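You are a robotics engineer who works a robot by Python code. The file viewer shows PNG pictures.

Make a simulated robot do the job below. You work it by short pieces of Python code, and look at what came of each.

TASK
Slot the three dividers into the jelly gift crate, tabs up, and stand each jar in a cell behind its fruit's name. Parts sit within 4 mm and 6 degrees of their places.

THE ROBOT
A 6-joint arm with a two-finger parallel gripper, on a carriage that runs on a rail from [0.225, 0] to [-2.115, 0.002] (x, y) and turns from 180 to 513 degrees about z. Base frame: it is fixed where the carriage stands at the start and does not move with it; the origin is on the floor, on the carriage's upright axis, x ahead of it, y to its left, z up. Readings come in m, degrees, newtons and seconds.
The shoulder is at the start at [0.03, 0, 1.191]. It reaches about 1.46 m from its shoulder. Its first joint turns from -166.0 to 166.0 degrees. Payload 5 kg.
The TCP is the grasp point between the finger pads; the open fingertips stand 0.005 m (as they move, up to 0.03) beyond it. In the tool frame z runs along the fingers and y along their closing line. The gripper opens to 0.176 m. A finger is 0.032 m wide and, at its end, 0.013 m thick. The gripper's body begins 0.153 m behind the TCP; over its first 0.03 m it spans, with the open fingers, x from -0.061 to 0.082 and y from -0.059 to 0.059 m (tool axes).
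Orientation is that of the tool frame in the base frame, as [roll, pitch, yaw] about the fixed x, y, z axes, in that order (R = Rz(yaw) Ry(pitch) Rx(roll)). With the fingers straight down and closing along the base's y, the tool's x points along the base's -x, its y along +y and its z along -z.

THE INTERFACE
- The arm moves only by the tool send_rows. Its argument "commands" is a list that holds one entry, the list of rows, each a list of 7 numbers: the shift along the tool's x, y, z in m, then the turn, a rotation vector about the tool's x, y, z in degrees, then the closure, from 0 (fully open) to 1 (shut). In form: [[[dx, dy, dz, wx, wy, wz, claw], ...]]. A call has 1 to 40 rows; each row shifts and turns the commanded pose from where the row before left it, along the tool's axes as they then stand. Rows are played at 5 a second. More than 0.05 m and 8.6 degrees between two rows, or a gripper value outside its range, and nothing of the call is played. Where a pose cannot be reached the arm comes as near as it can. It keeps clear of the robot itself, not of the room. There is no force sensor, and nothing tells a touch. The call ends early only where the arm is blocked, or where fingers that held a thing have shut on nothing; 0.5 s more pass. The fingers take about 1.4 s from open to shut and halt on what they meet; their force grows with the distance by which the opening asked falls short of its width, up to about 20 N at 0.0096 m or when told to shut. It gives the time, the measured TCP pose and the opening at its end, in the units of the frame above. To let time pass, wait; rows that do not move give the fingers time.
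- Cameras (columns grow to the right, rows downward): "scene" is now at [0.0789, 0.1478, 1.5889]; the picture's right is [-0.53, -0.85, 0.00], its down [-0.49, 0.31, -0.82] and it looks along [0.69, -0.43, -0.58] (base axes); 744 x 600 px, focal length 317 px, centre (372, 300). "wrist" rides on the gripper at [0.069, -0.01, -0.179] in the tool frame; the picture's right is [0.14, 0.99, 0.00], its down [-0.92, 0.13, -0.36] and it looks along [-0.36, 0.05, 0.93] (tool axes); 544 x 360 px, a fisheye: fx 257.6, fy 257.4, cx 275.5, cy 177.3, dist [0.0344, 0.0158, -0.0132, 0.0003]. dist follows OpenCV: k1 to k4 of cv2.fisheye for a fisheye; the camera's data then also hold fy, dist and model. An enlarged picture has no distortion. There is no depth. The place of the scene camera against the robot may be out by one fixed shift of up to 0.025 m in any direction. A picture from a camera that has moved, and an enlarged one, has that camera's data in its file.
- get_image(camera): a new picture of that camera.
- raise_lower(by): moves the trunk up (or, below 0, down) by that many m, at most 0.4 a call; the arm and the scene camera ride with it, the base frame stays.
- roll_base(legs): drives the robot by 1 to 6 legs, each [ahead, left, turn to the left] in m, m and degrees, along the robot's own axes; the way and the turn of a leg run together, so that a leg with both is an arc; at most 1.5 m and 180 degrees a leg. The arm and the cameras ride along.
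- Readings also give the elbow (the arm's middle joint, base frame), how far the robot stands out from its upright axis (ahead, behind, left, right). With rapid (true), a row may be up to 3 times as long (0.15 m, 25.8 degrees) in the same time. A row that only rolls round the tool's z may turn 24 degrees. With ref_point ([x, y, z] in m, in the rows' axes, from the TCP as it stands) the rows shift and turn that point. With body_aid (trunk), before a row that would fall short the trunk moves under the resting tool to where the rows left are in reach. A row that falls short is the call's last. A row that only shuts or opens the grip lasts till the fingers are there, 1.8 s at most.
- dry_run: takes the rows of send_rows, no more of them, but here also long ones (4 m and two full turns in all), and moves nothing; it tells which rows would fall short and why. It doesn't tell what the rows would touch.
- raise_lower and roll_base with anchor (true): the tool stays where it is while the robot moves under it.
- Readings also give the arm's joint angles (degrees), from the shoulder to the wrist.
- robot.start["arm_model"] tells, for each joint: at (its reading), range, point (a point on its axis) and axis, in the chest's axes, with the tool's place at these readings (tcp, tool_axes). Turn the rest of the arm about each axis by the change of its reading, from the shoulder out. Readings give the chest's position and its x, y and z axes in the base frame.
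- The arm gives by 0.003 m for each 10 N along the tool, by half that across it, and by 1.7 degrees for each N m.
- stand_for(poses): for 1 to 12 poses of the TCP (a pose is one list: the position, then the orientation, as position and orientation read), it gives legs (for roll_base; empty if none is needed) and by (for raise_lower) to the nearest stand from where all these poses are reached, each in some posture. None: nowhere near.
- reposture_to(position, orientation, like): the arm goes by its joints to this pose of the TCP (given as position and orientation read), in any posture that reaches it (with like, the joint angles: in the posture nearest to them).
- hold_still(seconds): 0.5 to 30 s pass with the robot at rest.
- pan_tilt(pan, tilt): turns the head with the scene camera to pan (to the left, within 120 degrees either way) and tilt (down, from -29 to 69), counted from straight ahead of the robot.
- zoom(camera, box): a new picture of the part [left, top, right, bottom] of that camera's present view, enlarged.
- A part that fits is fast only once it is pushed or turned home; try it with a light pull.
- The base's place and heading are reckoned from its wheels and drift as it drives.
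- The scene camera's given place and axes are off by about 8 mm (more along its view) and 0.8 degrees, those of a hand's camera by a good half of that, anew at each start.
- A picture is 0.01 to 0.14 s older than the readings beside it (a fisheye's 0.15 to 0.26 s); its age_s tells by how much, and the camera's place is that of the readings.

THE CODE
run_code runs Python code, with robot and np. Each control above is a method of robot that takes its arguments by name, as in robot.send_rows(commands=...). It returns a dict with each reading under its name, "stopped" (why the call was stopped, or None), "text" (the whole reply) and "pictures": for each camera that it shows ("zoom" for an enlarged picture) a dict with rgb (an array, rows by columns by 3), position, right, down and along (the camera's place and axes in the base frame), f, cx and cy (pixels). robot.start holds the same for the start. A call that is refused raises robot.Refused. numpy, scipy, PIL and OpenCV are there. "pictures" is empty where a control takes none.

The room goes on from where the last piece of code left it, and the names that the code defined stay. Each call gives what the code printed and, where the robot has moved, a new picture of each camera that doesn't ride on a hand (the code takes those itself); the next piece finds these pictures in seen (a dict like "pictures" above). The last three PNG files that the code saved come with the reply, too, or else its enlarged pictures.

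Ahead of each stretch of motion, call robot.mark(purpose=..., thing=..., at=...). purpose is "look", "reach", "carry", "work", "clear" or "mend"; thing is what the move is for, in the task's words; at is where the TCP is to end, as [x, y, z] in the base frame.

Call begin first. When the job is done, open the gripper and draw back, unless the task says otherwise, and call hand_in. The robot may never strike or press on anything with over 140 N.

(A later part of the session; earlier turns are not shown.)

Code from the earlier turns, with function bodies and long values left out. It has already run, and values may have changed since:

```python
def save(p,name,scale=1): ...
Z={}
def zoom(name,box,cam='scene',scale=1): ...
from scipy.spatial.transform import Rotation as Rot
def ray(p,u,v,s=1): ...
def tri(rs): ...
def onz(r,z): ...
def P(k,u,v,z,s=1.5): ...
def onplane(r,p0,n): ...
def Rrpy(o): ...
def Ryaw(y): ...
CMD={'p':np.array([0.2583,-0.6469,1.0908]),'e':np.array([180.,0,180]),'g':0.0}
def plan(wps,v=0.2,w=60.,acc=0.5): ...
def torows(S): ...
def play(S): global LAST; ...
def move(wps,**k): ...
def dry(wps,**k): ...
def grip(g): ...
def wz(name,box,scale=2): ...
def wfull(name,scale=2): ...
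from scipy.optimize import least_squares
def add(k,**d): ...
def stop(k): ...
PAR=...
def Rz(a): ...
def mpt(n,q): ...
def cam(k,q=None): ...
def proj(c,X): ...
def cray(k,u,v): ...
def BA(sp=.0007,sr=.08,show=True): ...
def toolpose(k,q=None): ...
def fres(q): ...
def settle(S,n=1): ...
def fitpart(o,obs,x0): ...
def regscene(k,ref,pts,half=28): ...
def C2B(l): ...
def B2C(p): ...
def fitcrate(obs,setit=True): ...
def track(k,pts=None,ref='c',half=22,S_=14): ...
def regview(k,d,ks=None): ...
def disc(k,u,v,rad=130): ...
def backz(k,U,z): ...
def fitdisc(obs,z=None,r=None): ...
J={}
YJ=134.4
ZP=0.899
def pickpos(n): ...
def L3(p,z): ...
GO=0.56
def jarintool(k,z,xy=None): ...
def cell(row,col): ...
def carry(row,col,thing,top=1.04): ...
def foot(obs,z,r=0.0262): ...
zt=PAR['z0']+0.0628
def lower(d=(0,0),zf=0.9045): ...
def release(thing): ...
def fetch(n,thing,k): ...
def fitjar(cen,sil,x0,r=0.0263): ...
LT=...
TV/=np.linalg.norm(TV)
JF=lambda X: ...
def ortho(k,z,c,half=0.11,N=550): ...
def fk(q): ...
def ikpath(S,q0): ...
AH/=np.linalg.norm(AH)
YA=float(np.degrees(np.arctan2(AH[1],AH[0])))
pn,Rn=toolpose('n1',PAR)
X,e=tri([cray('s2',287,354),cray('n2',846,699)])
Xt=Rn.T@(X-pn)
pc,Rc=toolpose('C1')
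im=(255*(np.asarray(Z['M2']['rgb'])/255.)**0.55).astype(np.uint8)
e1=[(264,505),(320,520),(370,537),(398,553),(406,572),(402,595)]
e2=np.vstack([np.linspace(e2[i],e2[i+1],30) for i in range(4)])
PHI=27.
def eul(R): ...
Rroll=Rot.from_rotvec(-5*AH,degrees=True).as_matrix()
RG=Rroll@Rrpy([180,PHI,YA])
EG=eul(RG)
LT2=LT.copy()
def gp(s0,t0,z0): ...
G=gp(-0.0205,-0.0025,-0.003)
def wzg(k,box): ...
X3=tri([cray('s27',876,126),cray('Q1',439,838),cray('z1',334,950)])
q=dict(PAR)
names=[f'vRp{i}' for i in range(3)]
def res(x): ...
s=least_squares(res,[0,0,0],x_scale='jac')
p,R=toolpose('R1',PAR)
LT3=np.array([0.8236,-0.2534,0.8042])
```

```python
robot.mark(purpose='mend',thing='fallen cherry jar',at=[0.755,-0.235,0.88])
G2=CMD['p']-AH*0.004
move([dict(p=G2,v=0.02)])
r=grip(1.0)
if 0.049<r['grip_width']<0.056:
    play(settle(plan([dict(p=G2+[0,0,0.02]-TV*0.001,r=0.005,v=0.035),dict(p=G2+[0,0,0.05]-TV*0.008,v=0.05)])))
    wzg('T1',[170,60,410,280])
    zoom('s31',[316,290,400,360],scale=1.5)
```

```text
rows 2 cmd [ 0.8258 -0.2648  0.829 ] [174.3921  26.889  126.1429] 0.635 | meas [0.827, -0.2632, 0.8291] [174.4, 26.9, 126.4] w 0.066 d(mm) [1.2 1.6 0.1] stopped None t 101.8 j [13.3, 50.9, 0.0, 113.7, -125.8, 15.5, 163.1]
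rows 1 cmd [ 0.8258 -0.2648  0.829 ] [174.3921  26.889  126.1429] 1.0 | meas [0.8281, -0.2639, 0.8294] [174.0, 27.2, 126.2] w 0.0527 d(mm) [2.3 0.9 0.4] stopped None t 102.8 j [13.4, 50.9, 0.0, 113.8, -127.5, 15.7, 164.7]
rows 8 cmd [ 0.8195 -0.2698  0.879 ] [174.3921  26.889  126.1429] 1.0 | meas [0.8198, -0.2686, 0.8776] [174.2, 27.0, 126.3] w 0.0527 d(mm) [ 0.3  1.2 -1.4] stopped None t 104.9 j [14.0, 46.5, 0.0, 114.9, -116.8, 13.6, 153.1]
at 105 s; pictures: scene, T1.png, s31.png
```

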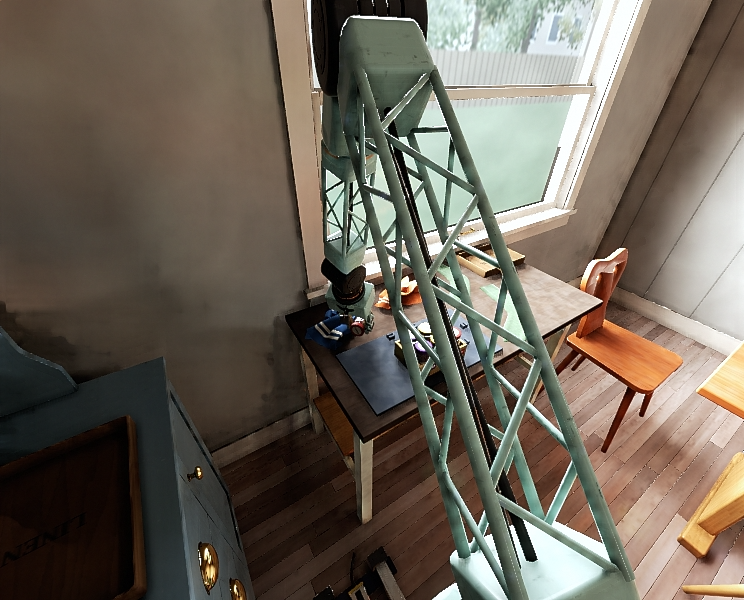

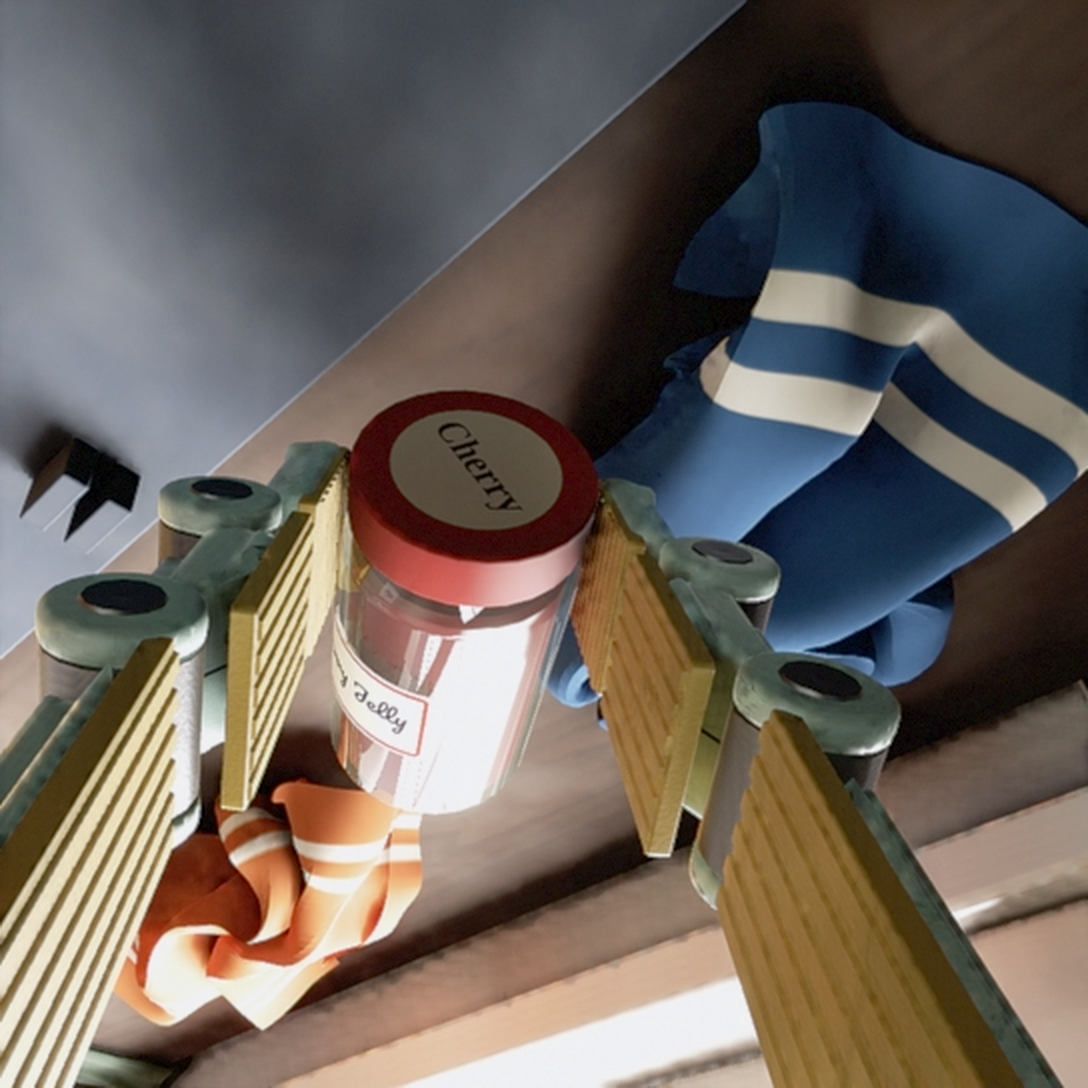

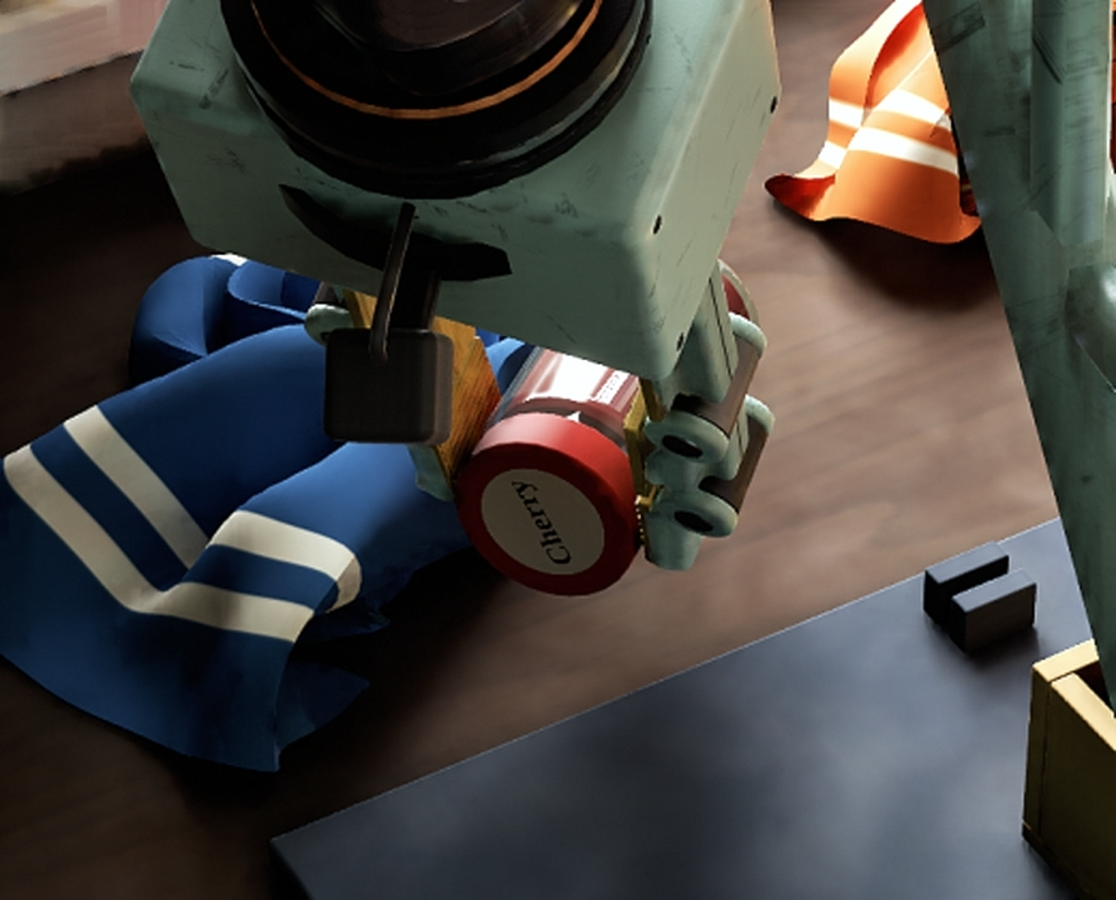

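```python
def retime(S,qrate=14.):
    S0=np.vstack([np.r_[CMD['p'],CMD['e'],CMD['g']],S]);n=len(S0)
    u=np.linspace(0,n-1,(n-1)*5+1);D=np.array([np.interp(u,np.arange(n),S0[:,k]) for k in range(7)]).T
    Q=ikpath(D,LAST['joint angles']);dt=np.maximum(np.diff(u),np.abs(np.diff(Q,axis=0)).max(1)/qrate)
    T=np.r_[0,np.cumsum(dt)];ts=np.linspace(0,T[-1],int(np.ceil(T[-1]))+1)[1:]
    return np.array([np.interp(ts,T,D[:,k]) for k in range(7)]).T
EU=np.array([180,-63,121.]);RU=Rrpy(EU);LIDT=np.array([0.017,0,0.019])
SPOT=np.array([0.745,-0.24,0.887]);PU=SPOT-RU@LIDT;print(PU)
S=retime(plan([dict(p=[0.80,-0.268,0.918],e=[176,10,125.5],r=0.015,v=0.08),dict(p=PU+[0,0,0.032],e=EU,r=0.006,v=0.08),dict(p=PU+[0,0,0.012],v=0.04)]))
print(np.c_[S[:,:3]*1000,S[:,4],ikpath(S,LAST['joint angles'])].round(0))
t=robot.dry_run(commands=[torows(settle(S))])['text'];print(t)
if 'every row is in reach' in t:
    robot.mark(purpose='mend',thing='fallen cherry jar',at=[float(v) for v in PU])
    play(settle(S))
    wzg('U1',[170,60,410,280])
    zoom('s32',[322,305,422,389],scale=1.5)
```

```text
[ 0.7577 -0.2611  0.8805]
[[ 817. -270.  884.   25.   15.   46.    0.  114. -102.   11.  138.]
 [ 815. -269.  888.   23.   15.   45.   -0.  113.  -88.   10.  124.]
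 [ 813. -269.  892.   21.   15.   45.    0.  112.  -75.    9.  111.]
 [ 812. -269.  895.   20.   16.   45.   -0.  112.  -61.    9.   97.]
 [ 810. -269.  898.   18.   16.   45.   -0.  111.  -47.   10.   83.]
 [ 808. -269.  902.   17.   17.   44.    0.  110.  -33.   12.   69.]
 [ 805. -268.  906.   14.   17.   44.    0.  108.  -20.   14.   55.]
 [ 801. -268.  912.    9.   18.   44.   -0.  106.   -6.   20.   41.]
 [ 796. -267.  915.    2.   20.   45.    0.  101.    4.   30.   32.]
 [ 791. -267.  916.   -6.   22.   47.   -0.   96.    9.   40.   27.]
 [ 786. -266.  916.  -13.   23.   50.    0.   91.   12.   50.   24.]
 [ 782. -265.  916.  -21.   25.   53.   -0.   86.   15.   59.   22.]
 [ 778. -264.  915.  -28.   26.   56.   -0.   81.   17.   68.   21.]
 [ 773. -264.  915.  -36.   27.   59.   -0.   76.   19.   77.   21.]
 [ 769. -263.  914.  -43.   28.   63.   -0.   71.   21.   86.   21.]
 [ 765. -262.  913.  -51.   29.   67.    0.   65.   23.   94.   21.]
 [ 760. -262.  912.  -58.   30.   71.   -0.   61.   25.  102.   22.]
 [ 758. -261.  905.  -63.   30.   74.   -0.   57.   27.  107.   22.]
 [ 758. -261.  898.  -63.   30.   74.    0.   57.   27.  107.   22.]
 [ 758. -261.  892.  -63.   30.   74.    0.   57.   26.  107.   22.]]
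every row is in reach
rows 21 cmd [ 0.7577 -0.2611  0.8925] [180. -63. 121.] 1.0 | meas [0.7586, -0.2602, 0.8922] [179.6, -62.5, 121.5] w 0.0527 d(mm) [ 0.9  0.9 -0.3] stopped None t 109.1 j [30.2, 74.3, 0.0, 57.3, 26.4, 106.1, 21.8]
at 109 s; pictures: scene, U1.png, s32.png
```

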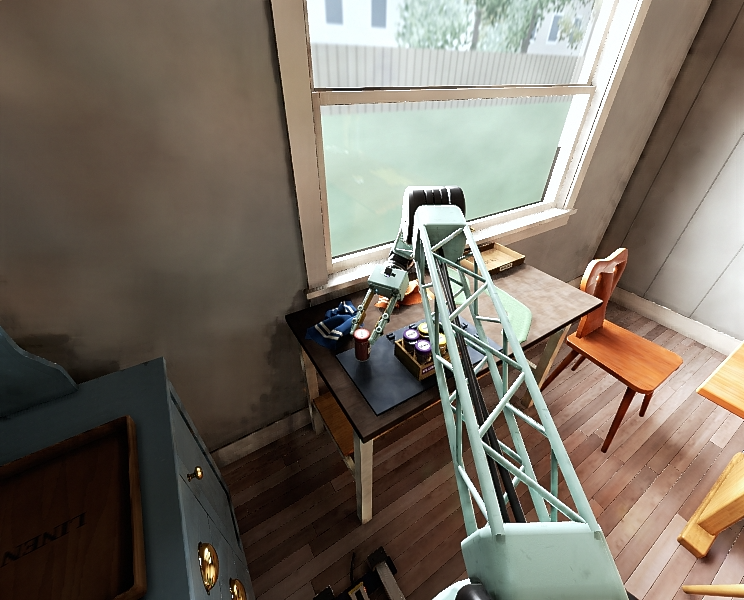

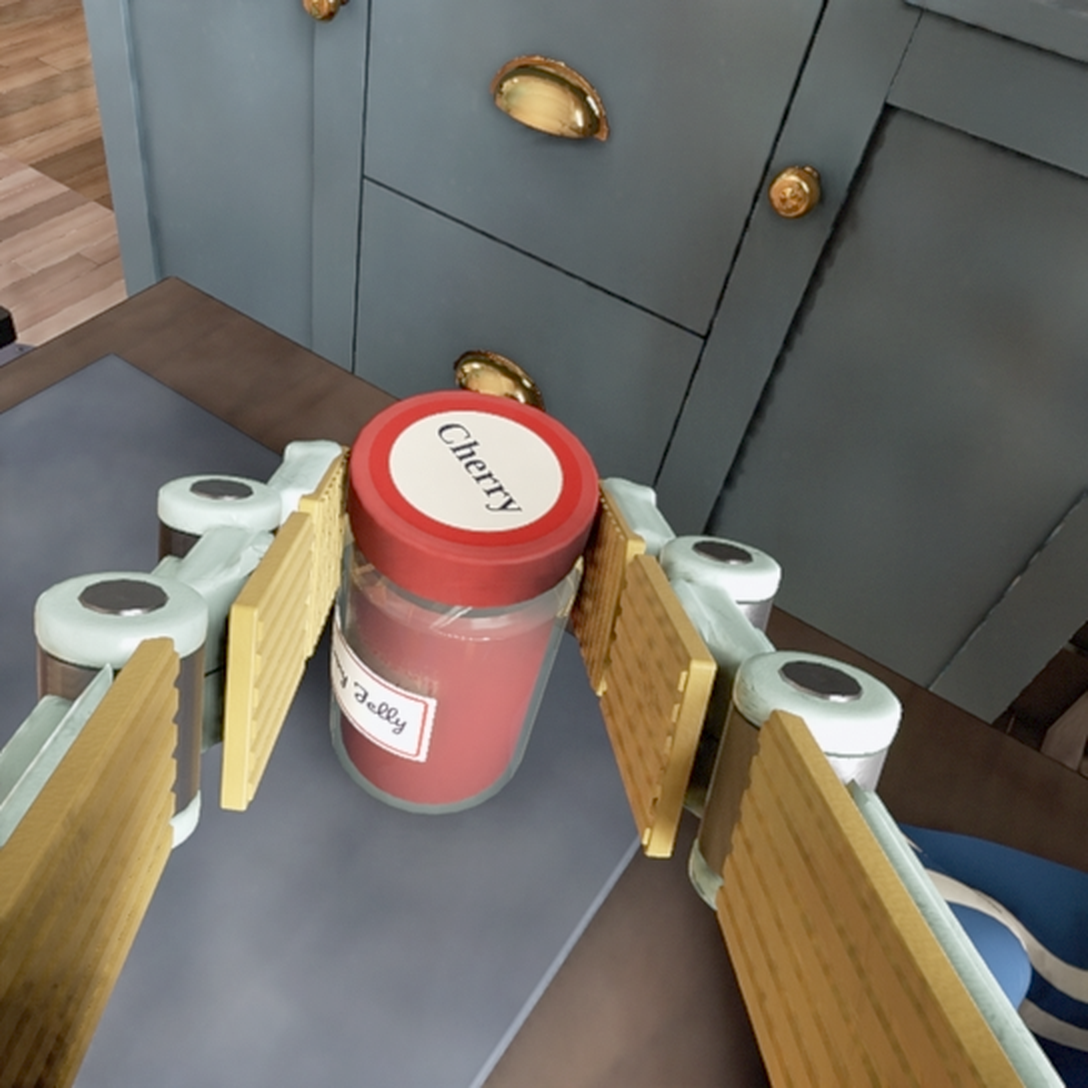

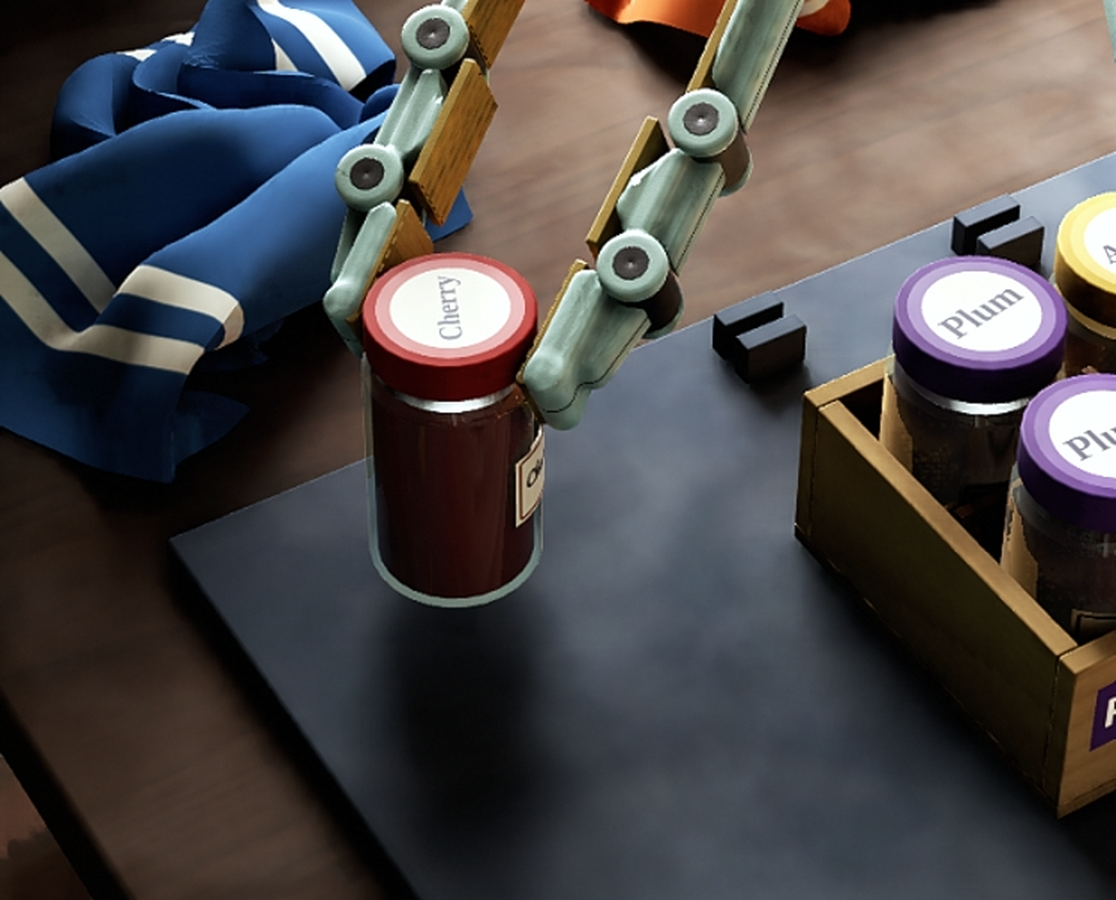

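```python
top,e=fitdisc({'U1':(476,470),'s32':(450,307)});print(top,e)
obs={'U1':[(440,813),(400,807),(362,786),(480,803),(508,781)],'s32':[(457,608),(420,602),(385,580),(495,601),(530,576)]}
def res(x): return np.concatenate([(np.linalg.norm(backz(k,U,x[2])[:,:2]-x[:2],axis=1)-.0262)*1000 for k,U in obs.items()])
s=least_squares(res,top[:3]-[0,0,.1],x_scale='jac');print('foot',s.x,s.fun.round(1),'top-foot',top[:3]-s.x)
p,R=toolpose('U1');print(p,eul(R),R.T@(top[:3]-p))
```

```text
[ 0.7467 -0.2382  0.9012  0.0174] 0.6071159576004294
foot [ 0.7453 -0.2388  0.8038] [ 0.  -0.7 -0.9  0.5  0.9  0.2 -0.4 -0.7  0.6  0.8] top-foot [0.0014 0.0005 0.0975]
[ 0.7593 -0.2586  0.8922] [179.7439 -62.7881 121.3643] [ 0.0189 -0.0002  0.0171]
at 109 s; pictures: none, as the robot has not moved
```

```python
robot.mark(purpose='mend',thing='fallen cherry jar',at=[float(v) for v in CMD['p']-[0,0,0.0155]])
move([dict(p=CMD['p']-[0,0,0.0155],v=0.022)])
zoom('s33',[322,305,422,389],scale=1.5)
grip(GO)
wzg('V1',[170,60,410,280])
zoom('s34',[322,305,422,389],scale=1.5)
for k in ['s33','s34']: print(fitdisc({k:(450,340)},z=.887))
```

```text
rows 4 cmd [ 0.7577 -0.2611  0.877 ] [180. -63. 121.] 1.0 | meas [0.7584, -0.2625, 0.8811] [179.6, -63.2, 121.6] w 0.0527 d(mm) [ 0.7 -1.4  4.1] stopped None t 110.1 j [30.3, 75.6, 0.0, 56.1, 26.5, 106.6, 21.7]
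rows 1 cmd [ 0.7577 -0.2611  0.877 ] [180. -63. 121.] 0.56 | meas [0.7596, -0.26, 0.8752] [-179.5, -63.2, 120.8] w 0.0777 d(mm) [ 1.9  1.1 -1.8] stopped None t 110.9 j [30.2, 75.9, 0.0, 55.9, 26.3, 106.5, 22.0]
(array([ 0.7481, -0.2417,  0.887 ,  0.0171]), 0.22548459982019906)
(array([ 0.7466, -0.2416,  0.887 ,  0.0172]), 0.16327361795936343)
at 111 s; pictures: scene, s33.png, V1.png, s34.png
```

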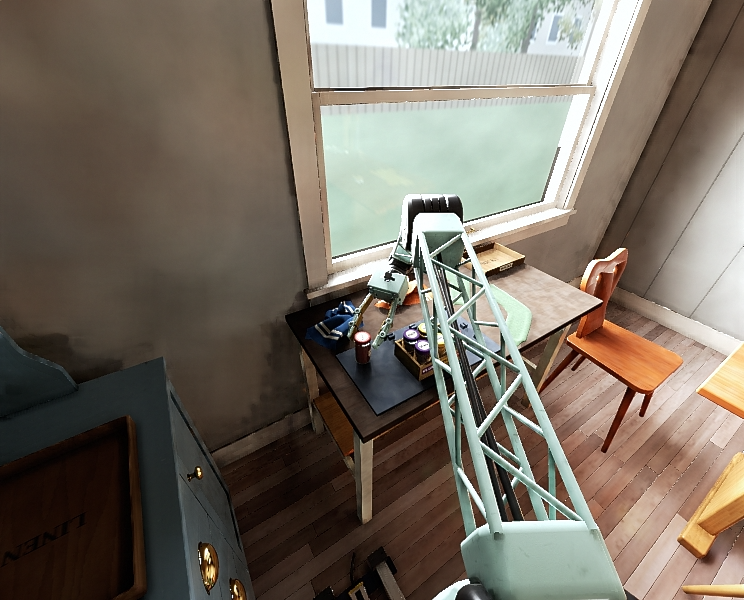

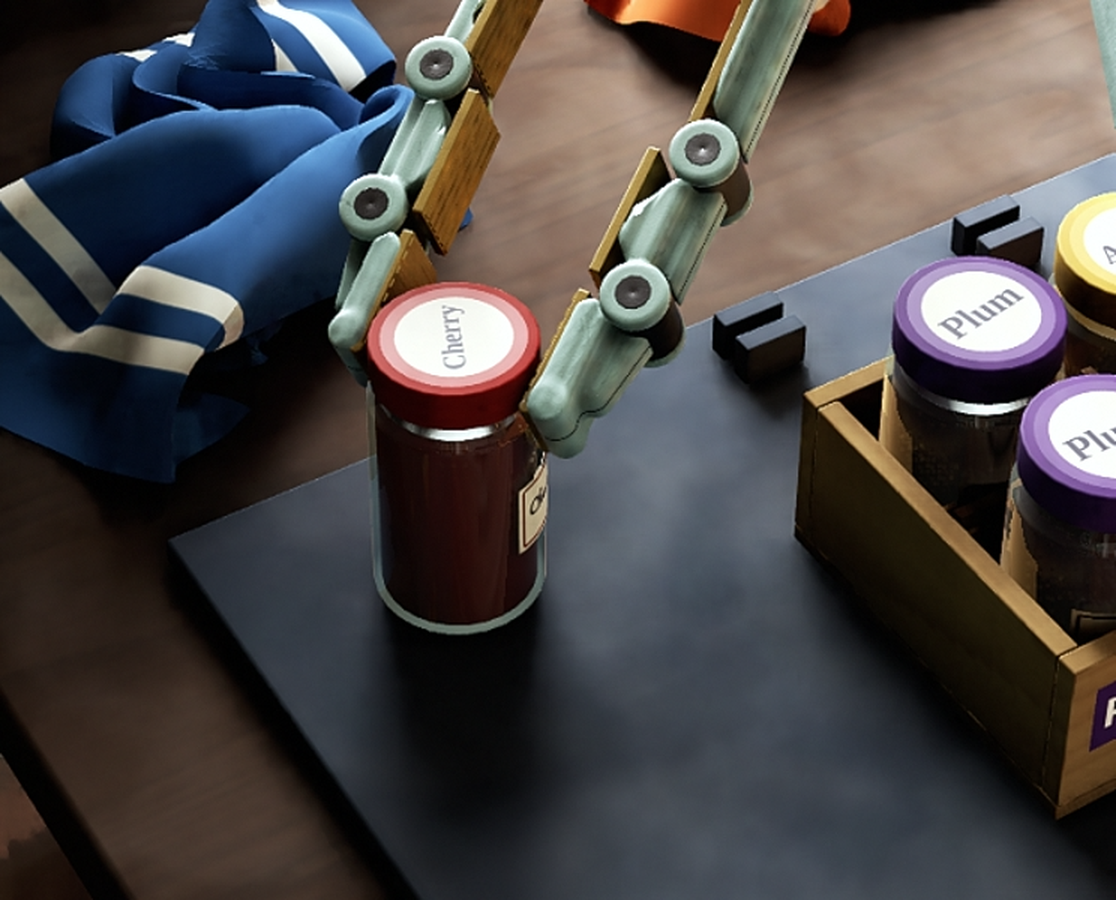

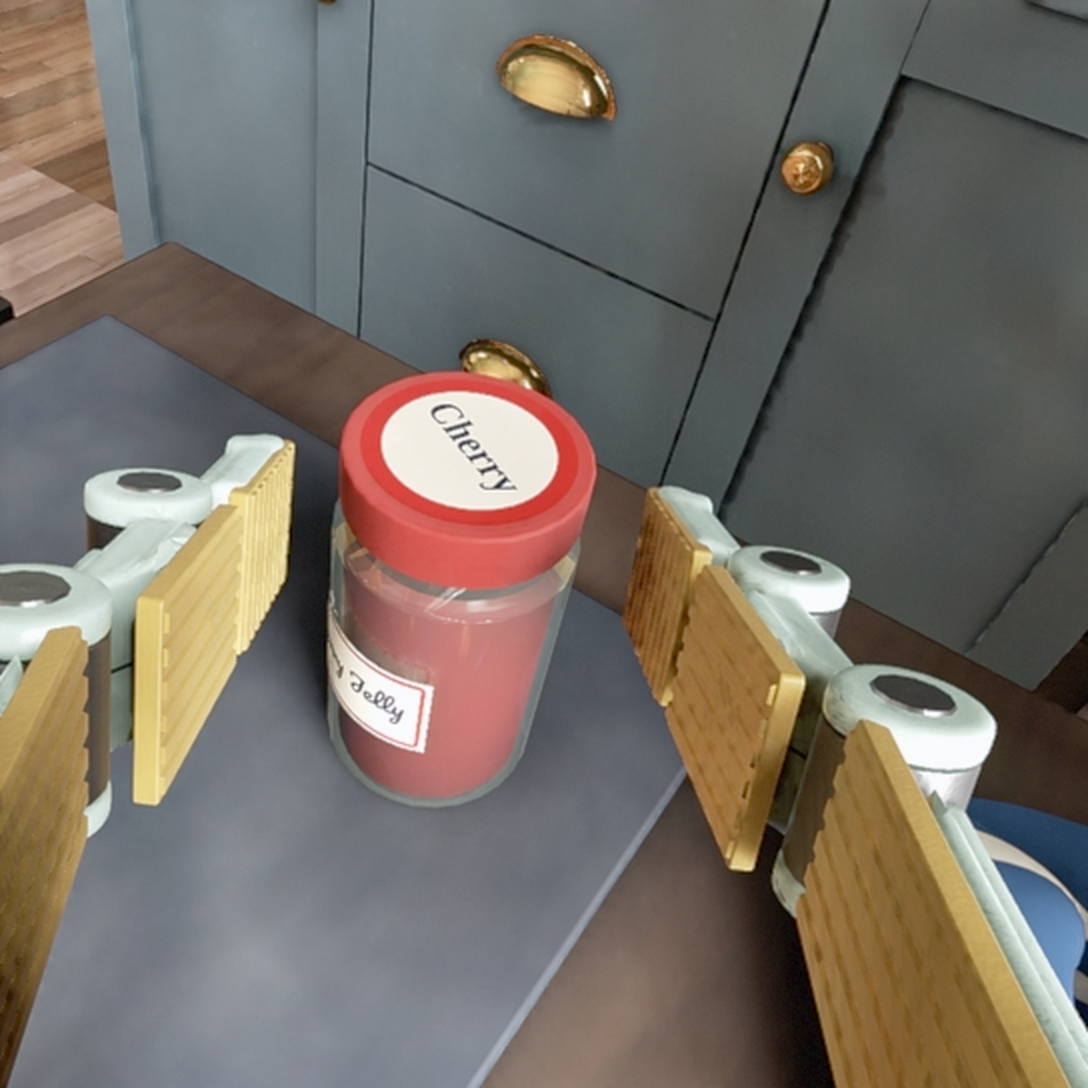

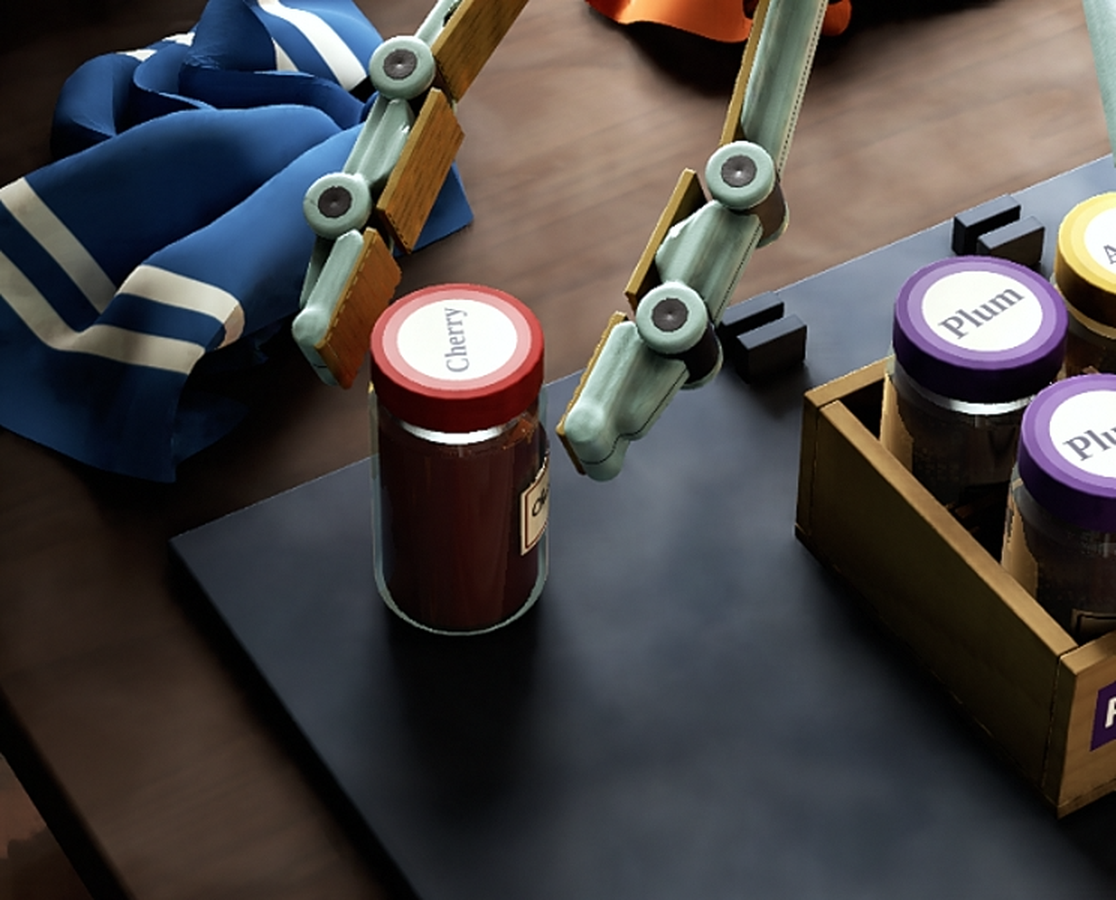

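```python
top,e=fitdisc({'V1':(469,450),'s34':(457,339)});print(top,e)
J['cherry2'][:2]=[0.7464,-0.2414];OFF=-0.006*Ryaw(YJ)[:,0]
P1=pickpos('cherry2')+[0.0005,0.0003,0];print(P1)
robot.mark(purpose='mend',thing='cherry jar',at=L3(P1,ZP))
play(settle(retime(plan([dict(p=P1,e=[180,0,YJ],g=0.54,v=0.05)],acc=0.1),qrate=7.)))
wz('W1',[170,60,390,280]);jarintool('W1',.887)
zoom('s35',[322,295,422,379],scale=1.5)
```

```text
[ 0.7446 -0.2392  0.8899  0.0174] 0.5552809444764787
[ 0.7504 -0.2462  0.899 ]
rows 14 cmd [ 0.7504 -0.2462  0.899 ] [180.    0.  134.4] 0.54 | meas [0.7522, -0.244, 0.8982] [179.5, 0.0, 134.4] w 0.0804 d(mm) [ 1.8  2.2 -0.8] stopped None t 114.0 j [18.9, 44.9, 0.0, 105.7, 0.6, 29.2, 26.2]
jar [ 0.7468 -0.2409  0.887   0.0178] e 0.05 in tool mm [ 5.2 -2.1 11.9]
at 114 s; pictures: scene, W1.png, s35.png
```

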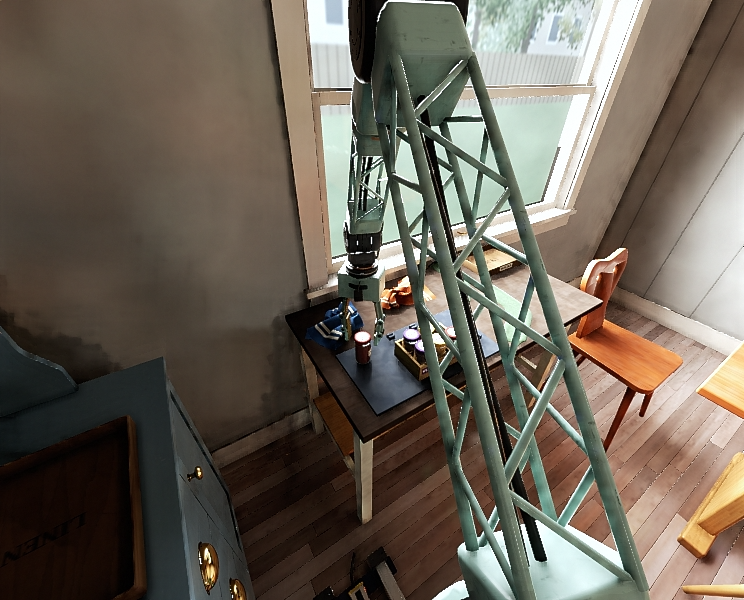

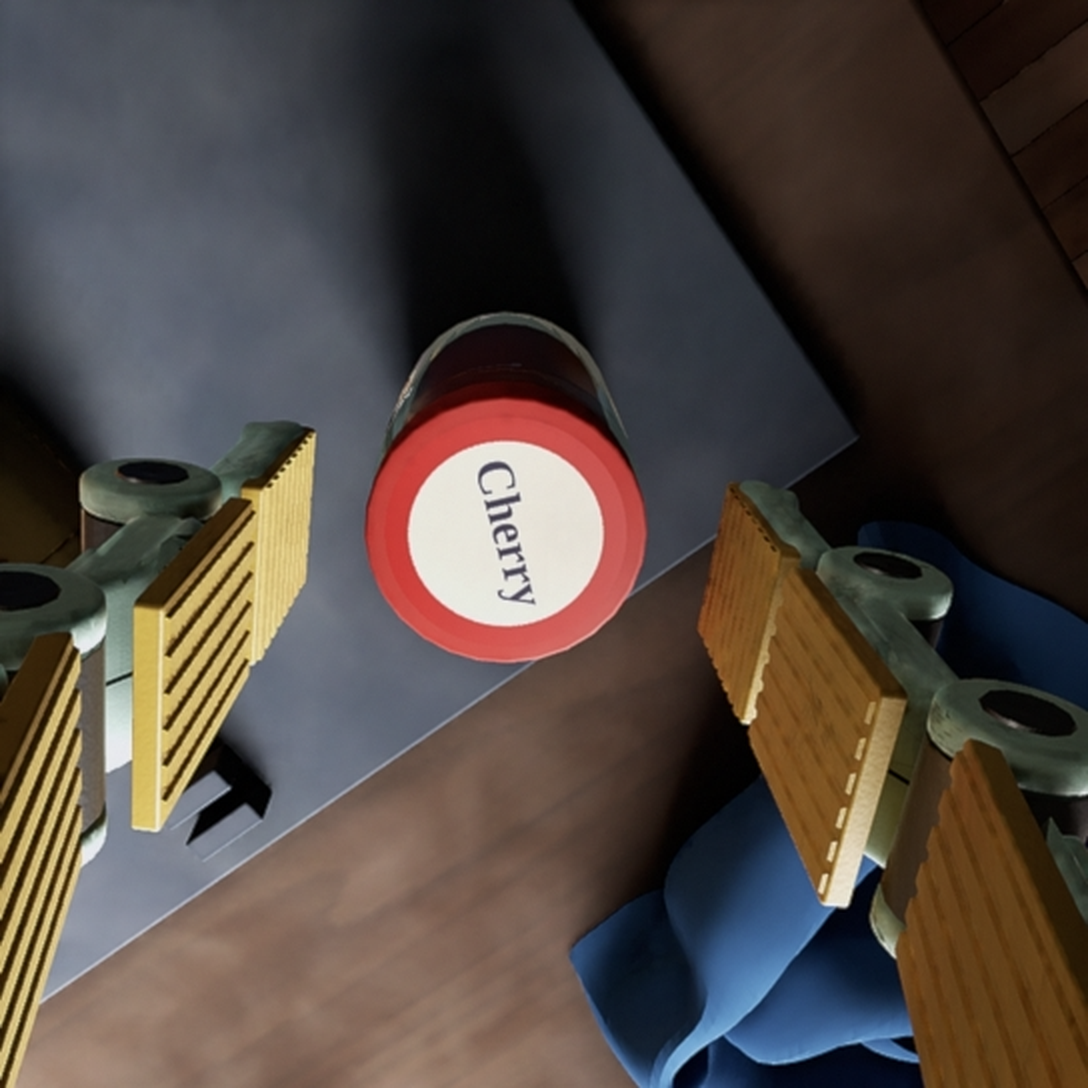

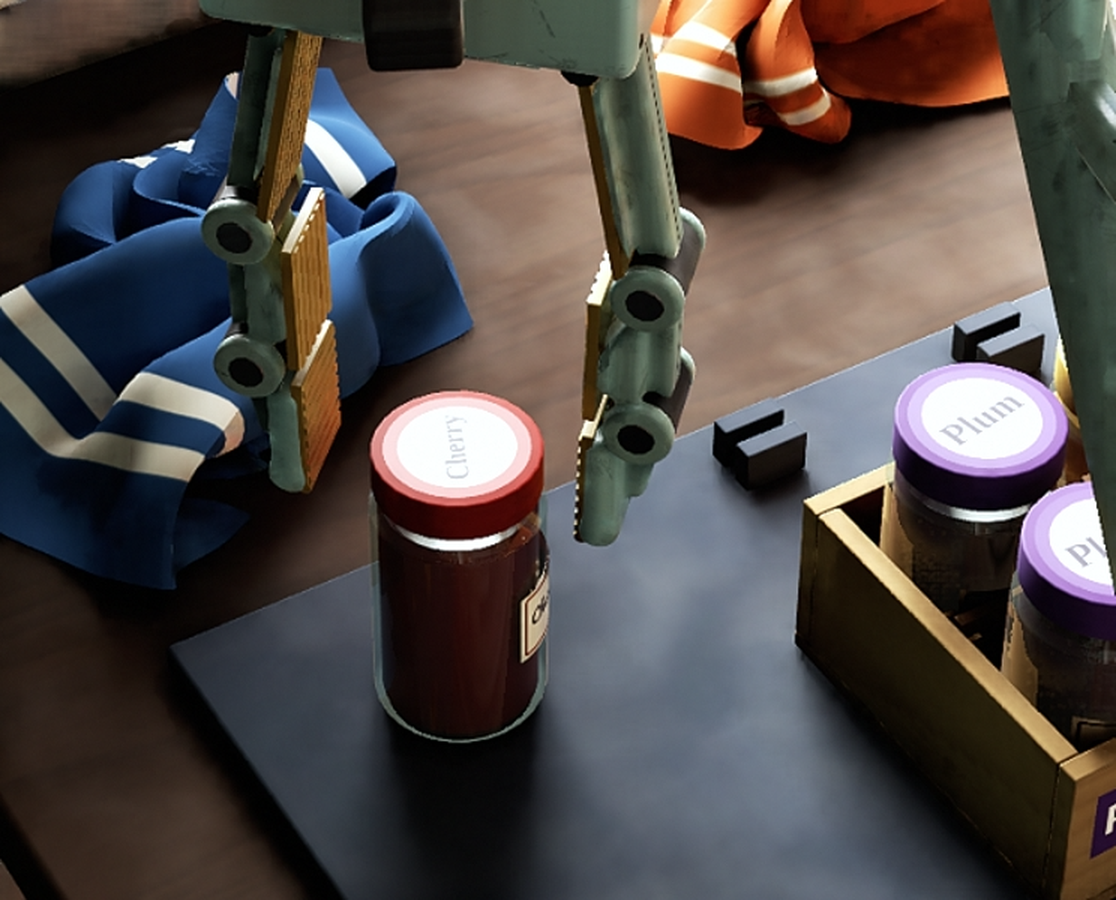

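```python
r=grip(1.0)
assert 0.048<r['grip_width']<0.056
carry('B','C','cherry jar',top=1.042)
wz('Y1',[150,0,420,260])
zoom('s36',[386,290,482,384],scale=1.5);x=track('s36')
```

```text
rows 1 cmd [ 0.7504 -0.2462  0.899 ] [180.    0.  134.4] 1.0 | meas [0.7518, -0.2444, 0.8982] [-179.9, 0.1, 134.5] w 0.0535 d(mm) [ 1.4  1.8 -0.8] stopped None t 115.5 j [18.8, 45.0, 0.0, 105.6, -0.1, 29.4, 26.8]
rows 19 cmd [ 0.672  -0.5047  0.988 ] [180.    0.  134.4] 1.0 | meas [0.6744, -0.5031, 0.9881] [-180.0, 0.1, 134.4] w 0.0535 d(mm) [2.4 1.6 0.1] stopped None t 119.7 j [38.0, 42.2, 0.0, 96.2, 0.0, 41.6, 7.5]
crate by scene [ 0.6386 -0.438  -0.5315] 6 max res 0.25
at 120 s; pictures: scene, Y1.png, s36.png
```

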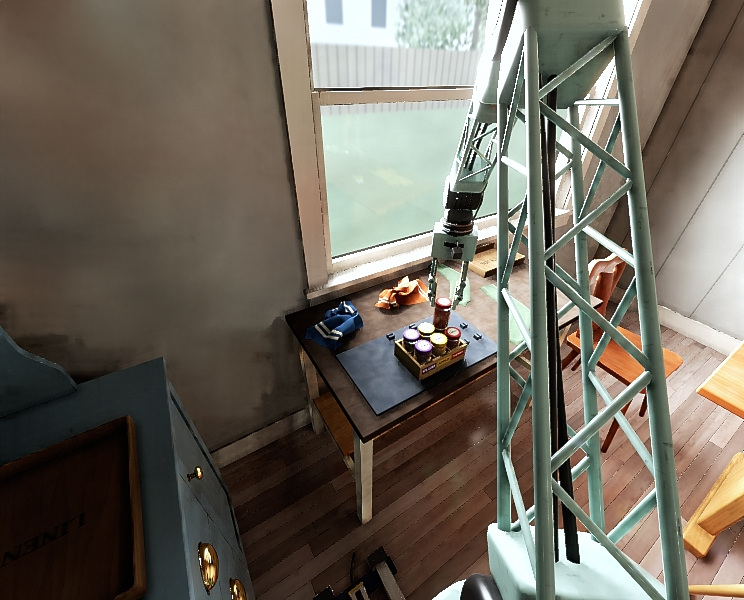

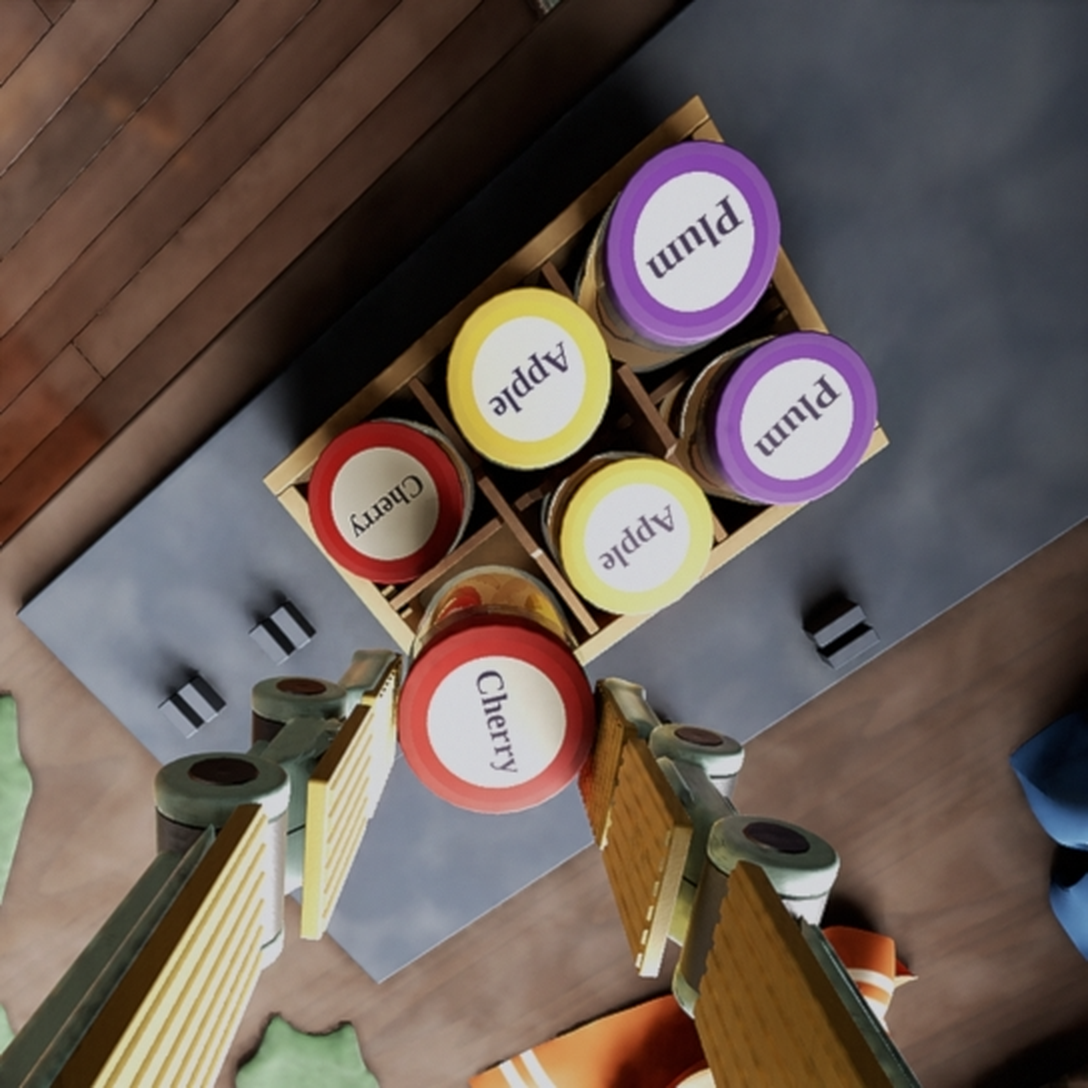

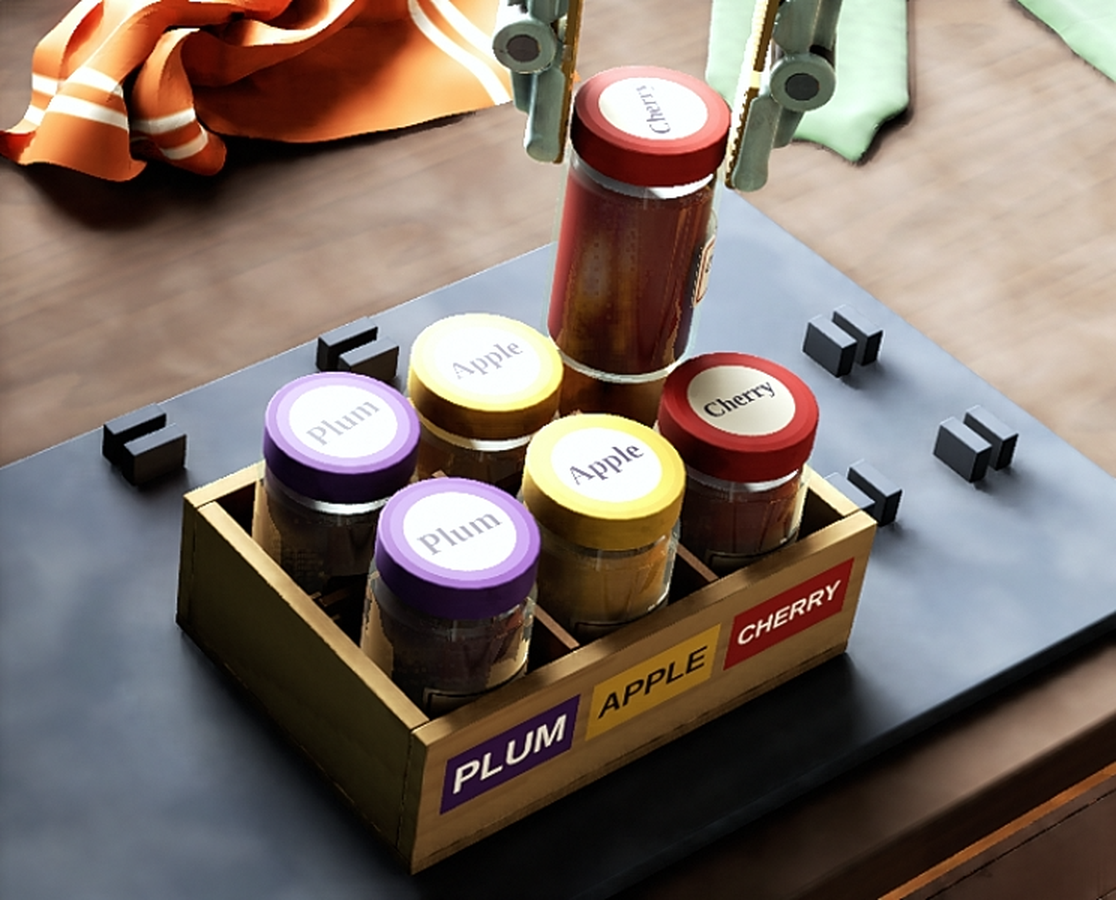

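```python
p,R=regview('Y1',{'Y1':dict(c_o_FP=(698,95),c_o_FC=(263,481),c_o_BP=(889,442),c_i_FC=(294,485))})
top,e=fitdisc({'Y1':(496,721),'s36':(652,107)});print(top,e,'in tool',R.T@(top[:3]-p),'vs cell mm',(top[:3]-cell('B','C'))*1000)
f=foot({'Y1':[(495,564),(465,570),(438,589),(530,574),(556,599)],'s36':[(625,384),(590,377),(560,357),(662,377),(688,356)]},top[2]-0.099);print((f-cell('B','C'))*1000)
d=(cell('B','C')-(f+top[:3])/2)[:2];print(d)
print('S1 ends',B2C(onz(cray('Y1',414,381),zt)),B2C(onz(cray('Y1',594,632),zt)))
```

```text
view [ 0.      0.0001 -0.0011 -0.003  -0.0042 -0.0505] res [-0.   0.8  1.4 -0.8 -0.3  0.5 -1.  -0.9] 
 tcp [ 0.6733 -0.5028  0.9875] -cmd mm [ 1.3  1.8 -0.5] [-179.9816    0.0167  134.4288]
[ 0.6688 -0.4985  0.9769  0.0173] 0.3908519770368078 in tool [ 0.0062 -0.0002  0.0106] vs cell mm [  0.3729   1.0297 189.9292]
foot [ 0.6681 -0.4991] [ 0.7  0.7  1.   0.5  0.6 -0.3 -0.3 -1.3 -1.2 -0.9]
[-0.3437  0.4285 90.9292]
[-0.     -0.0007]
S1 ends [-0.0579 -0.0302  0.0628] [ 0.0578 -0.0313  0.0628]
at 120 s; pictures: none, as the robot has not moved
```

```python
r=lower((0.0003,-0.0008),zf=0.904)
wz('Z1',[150,0,420,260])
zoom('s37',[386,300,482,384],scale=1.5);x=track('s37')
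```

```text
rows 11 cmd [ 0.6723 -0.5055  0.904 ] [180.    0.  134.4] 1.0 | meas [0.6734, -0.5048, 0.9039] [179.9, 0.0, 134.4] w 0.0535 d(mm) [ 1.1  0.7 -0.1] stopped None t 122.0 j [38.1, 47.6, 0.0, 97.2, 0.1, 35.2, 7.3]
crate by scene [ 0.6386 -0.4381 -0.5021] 6 max res 0.26
at 122 s; pictures: scene, Z1.png, s37.png
```

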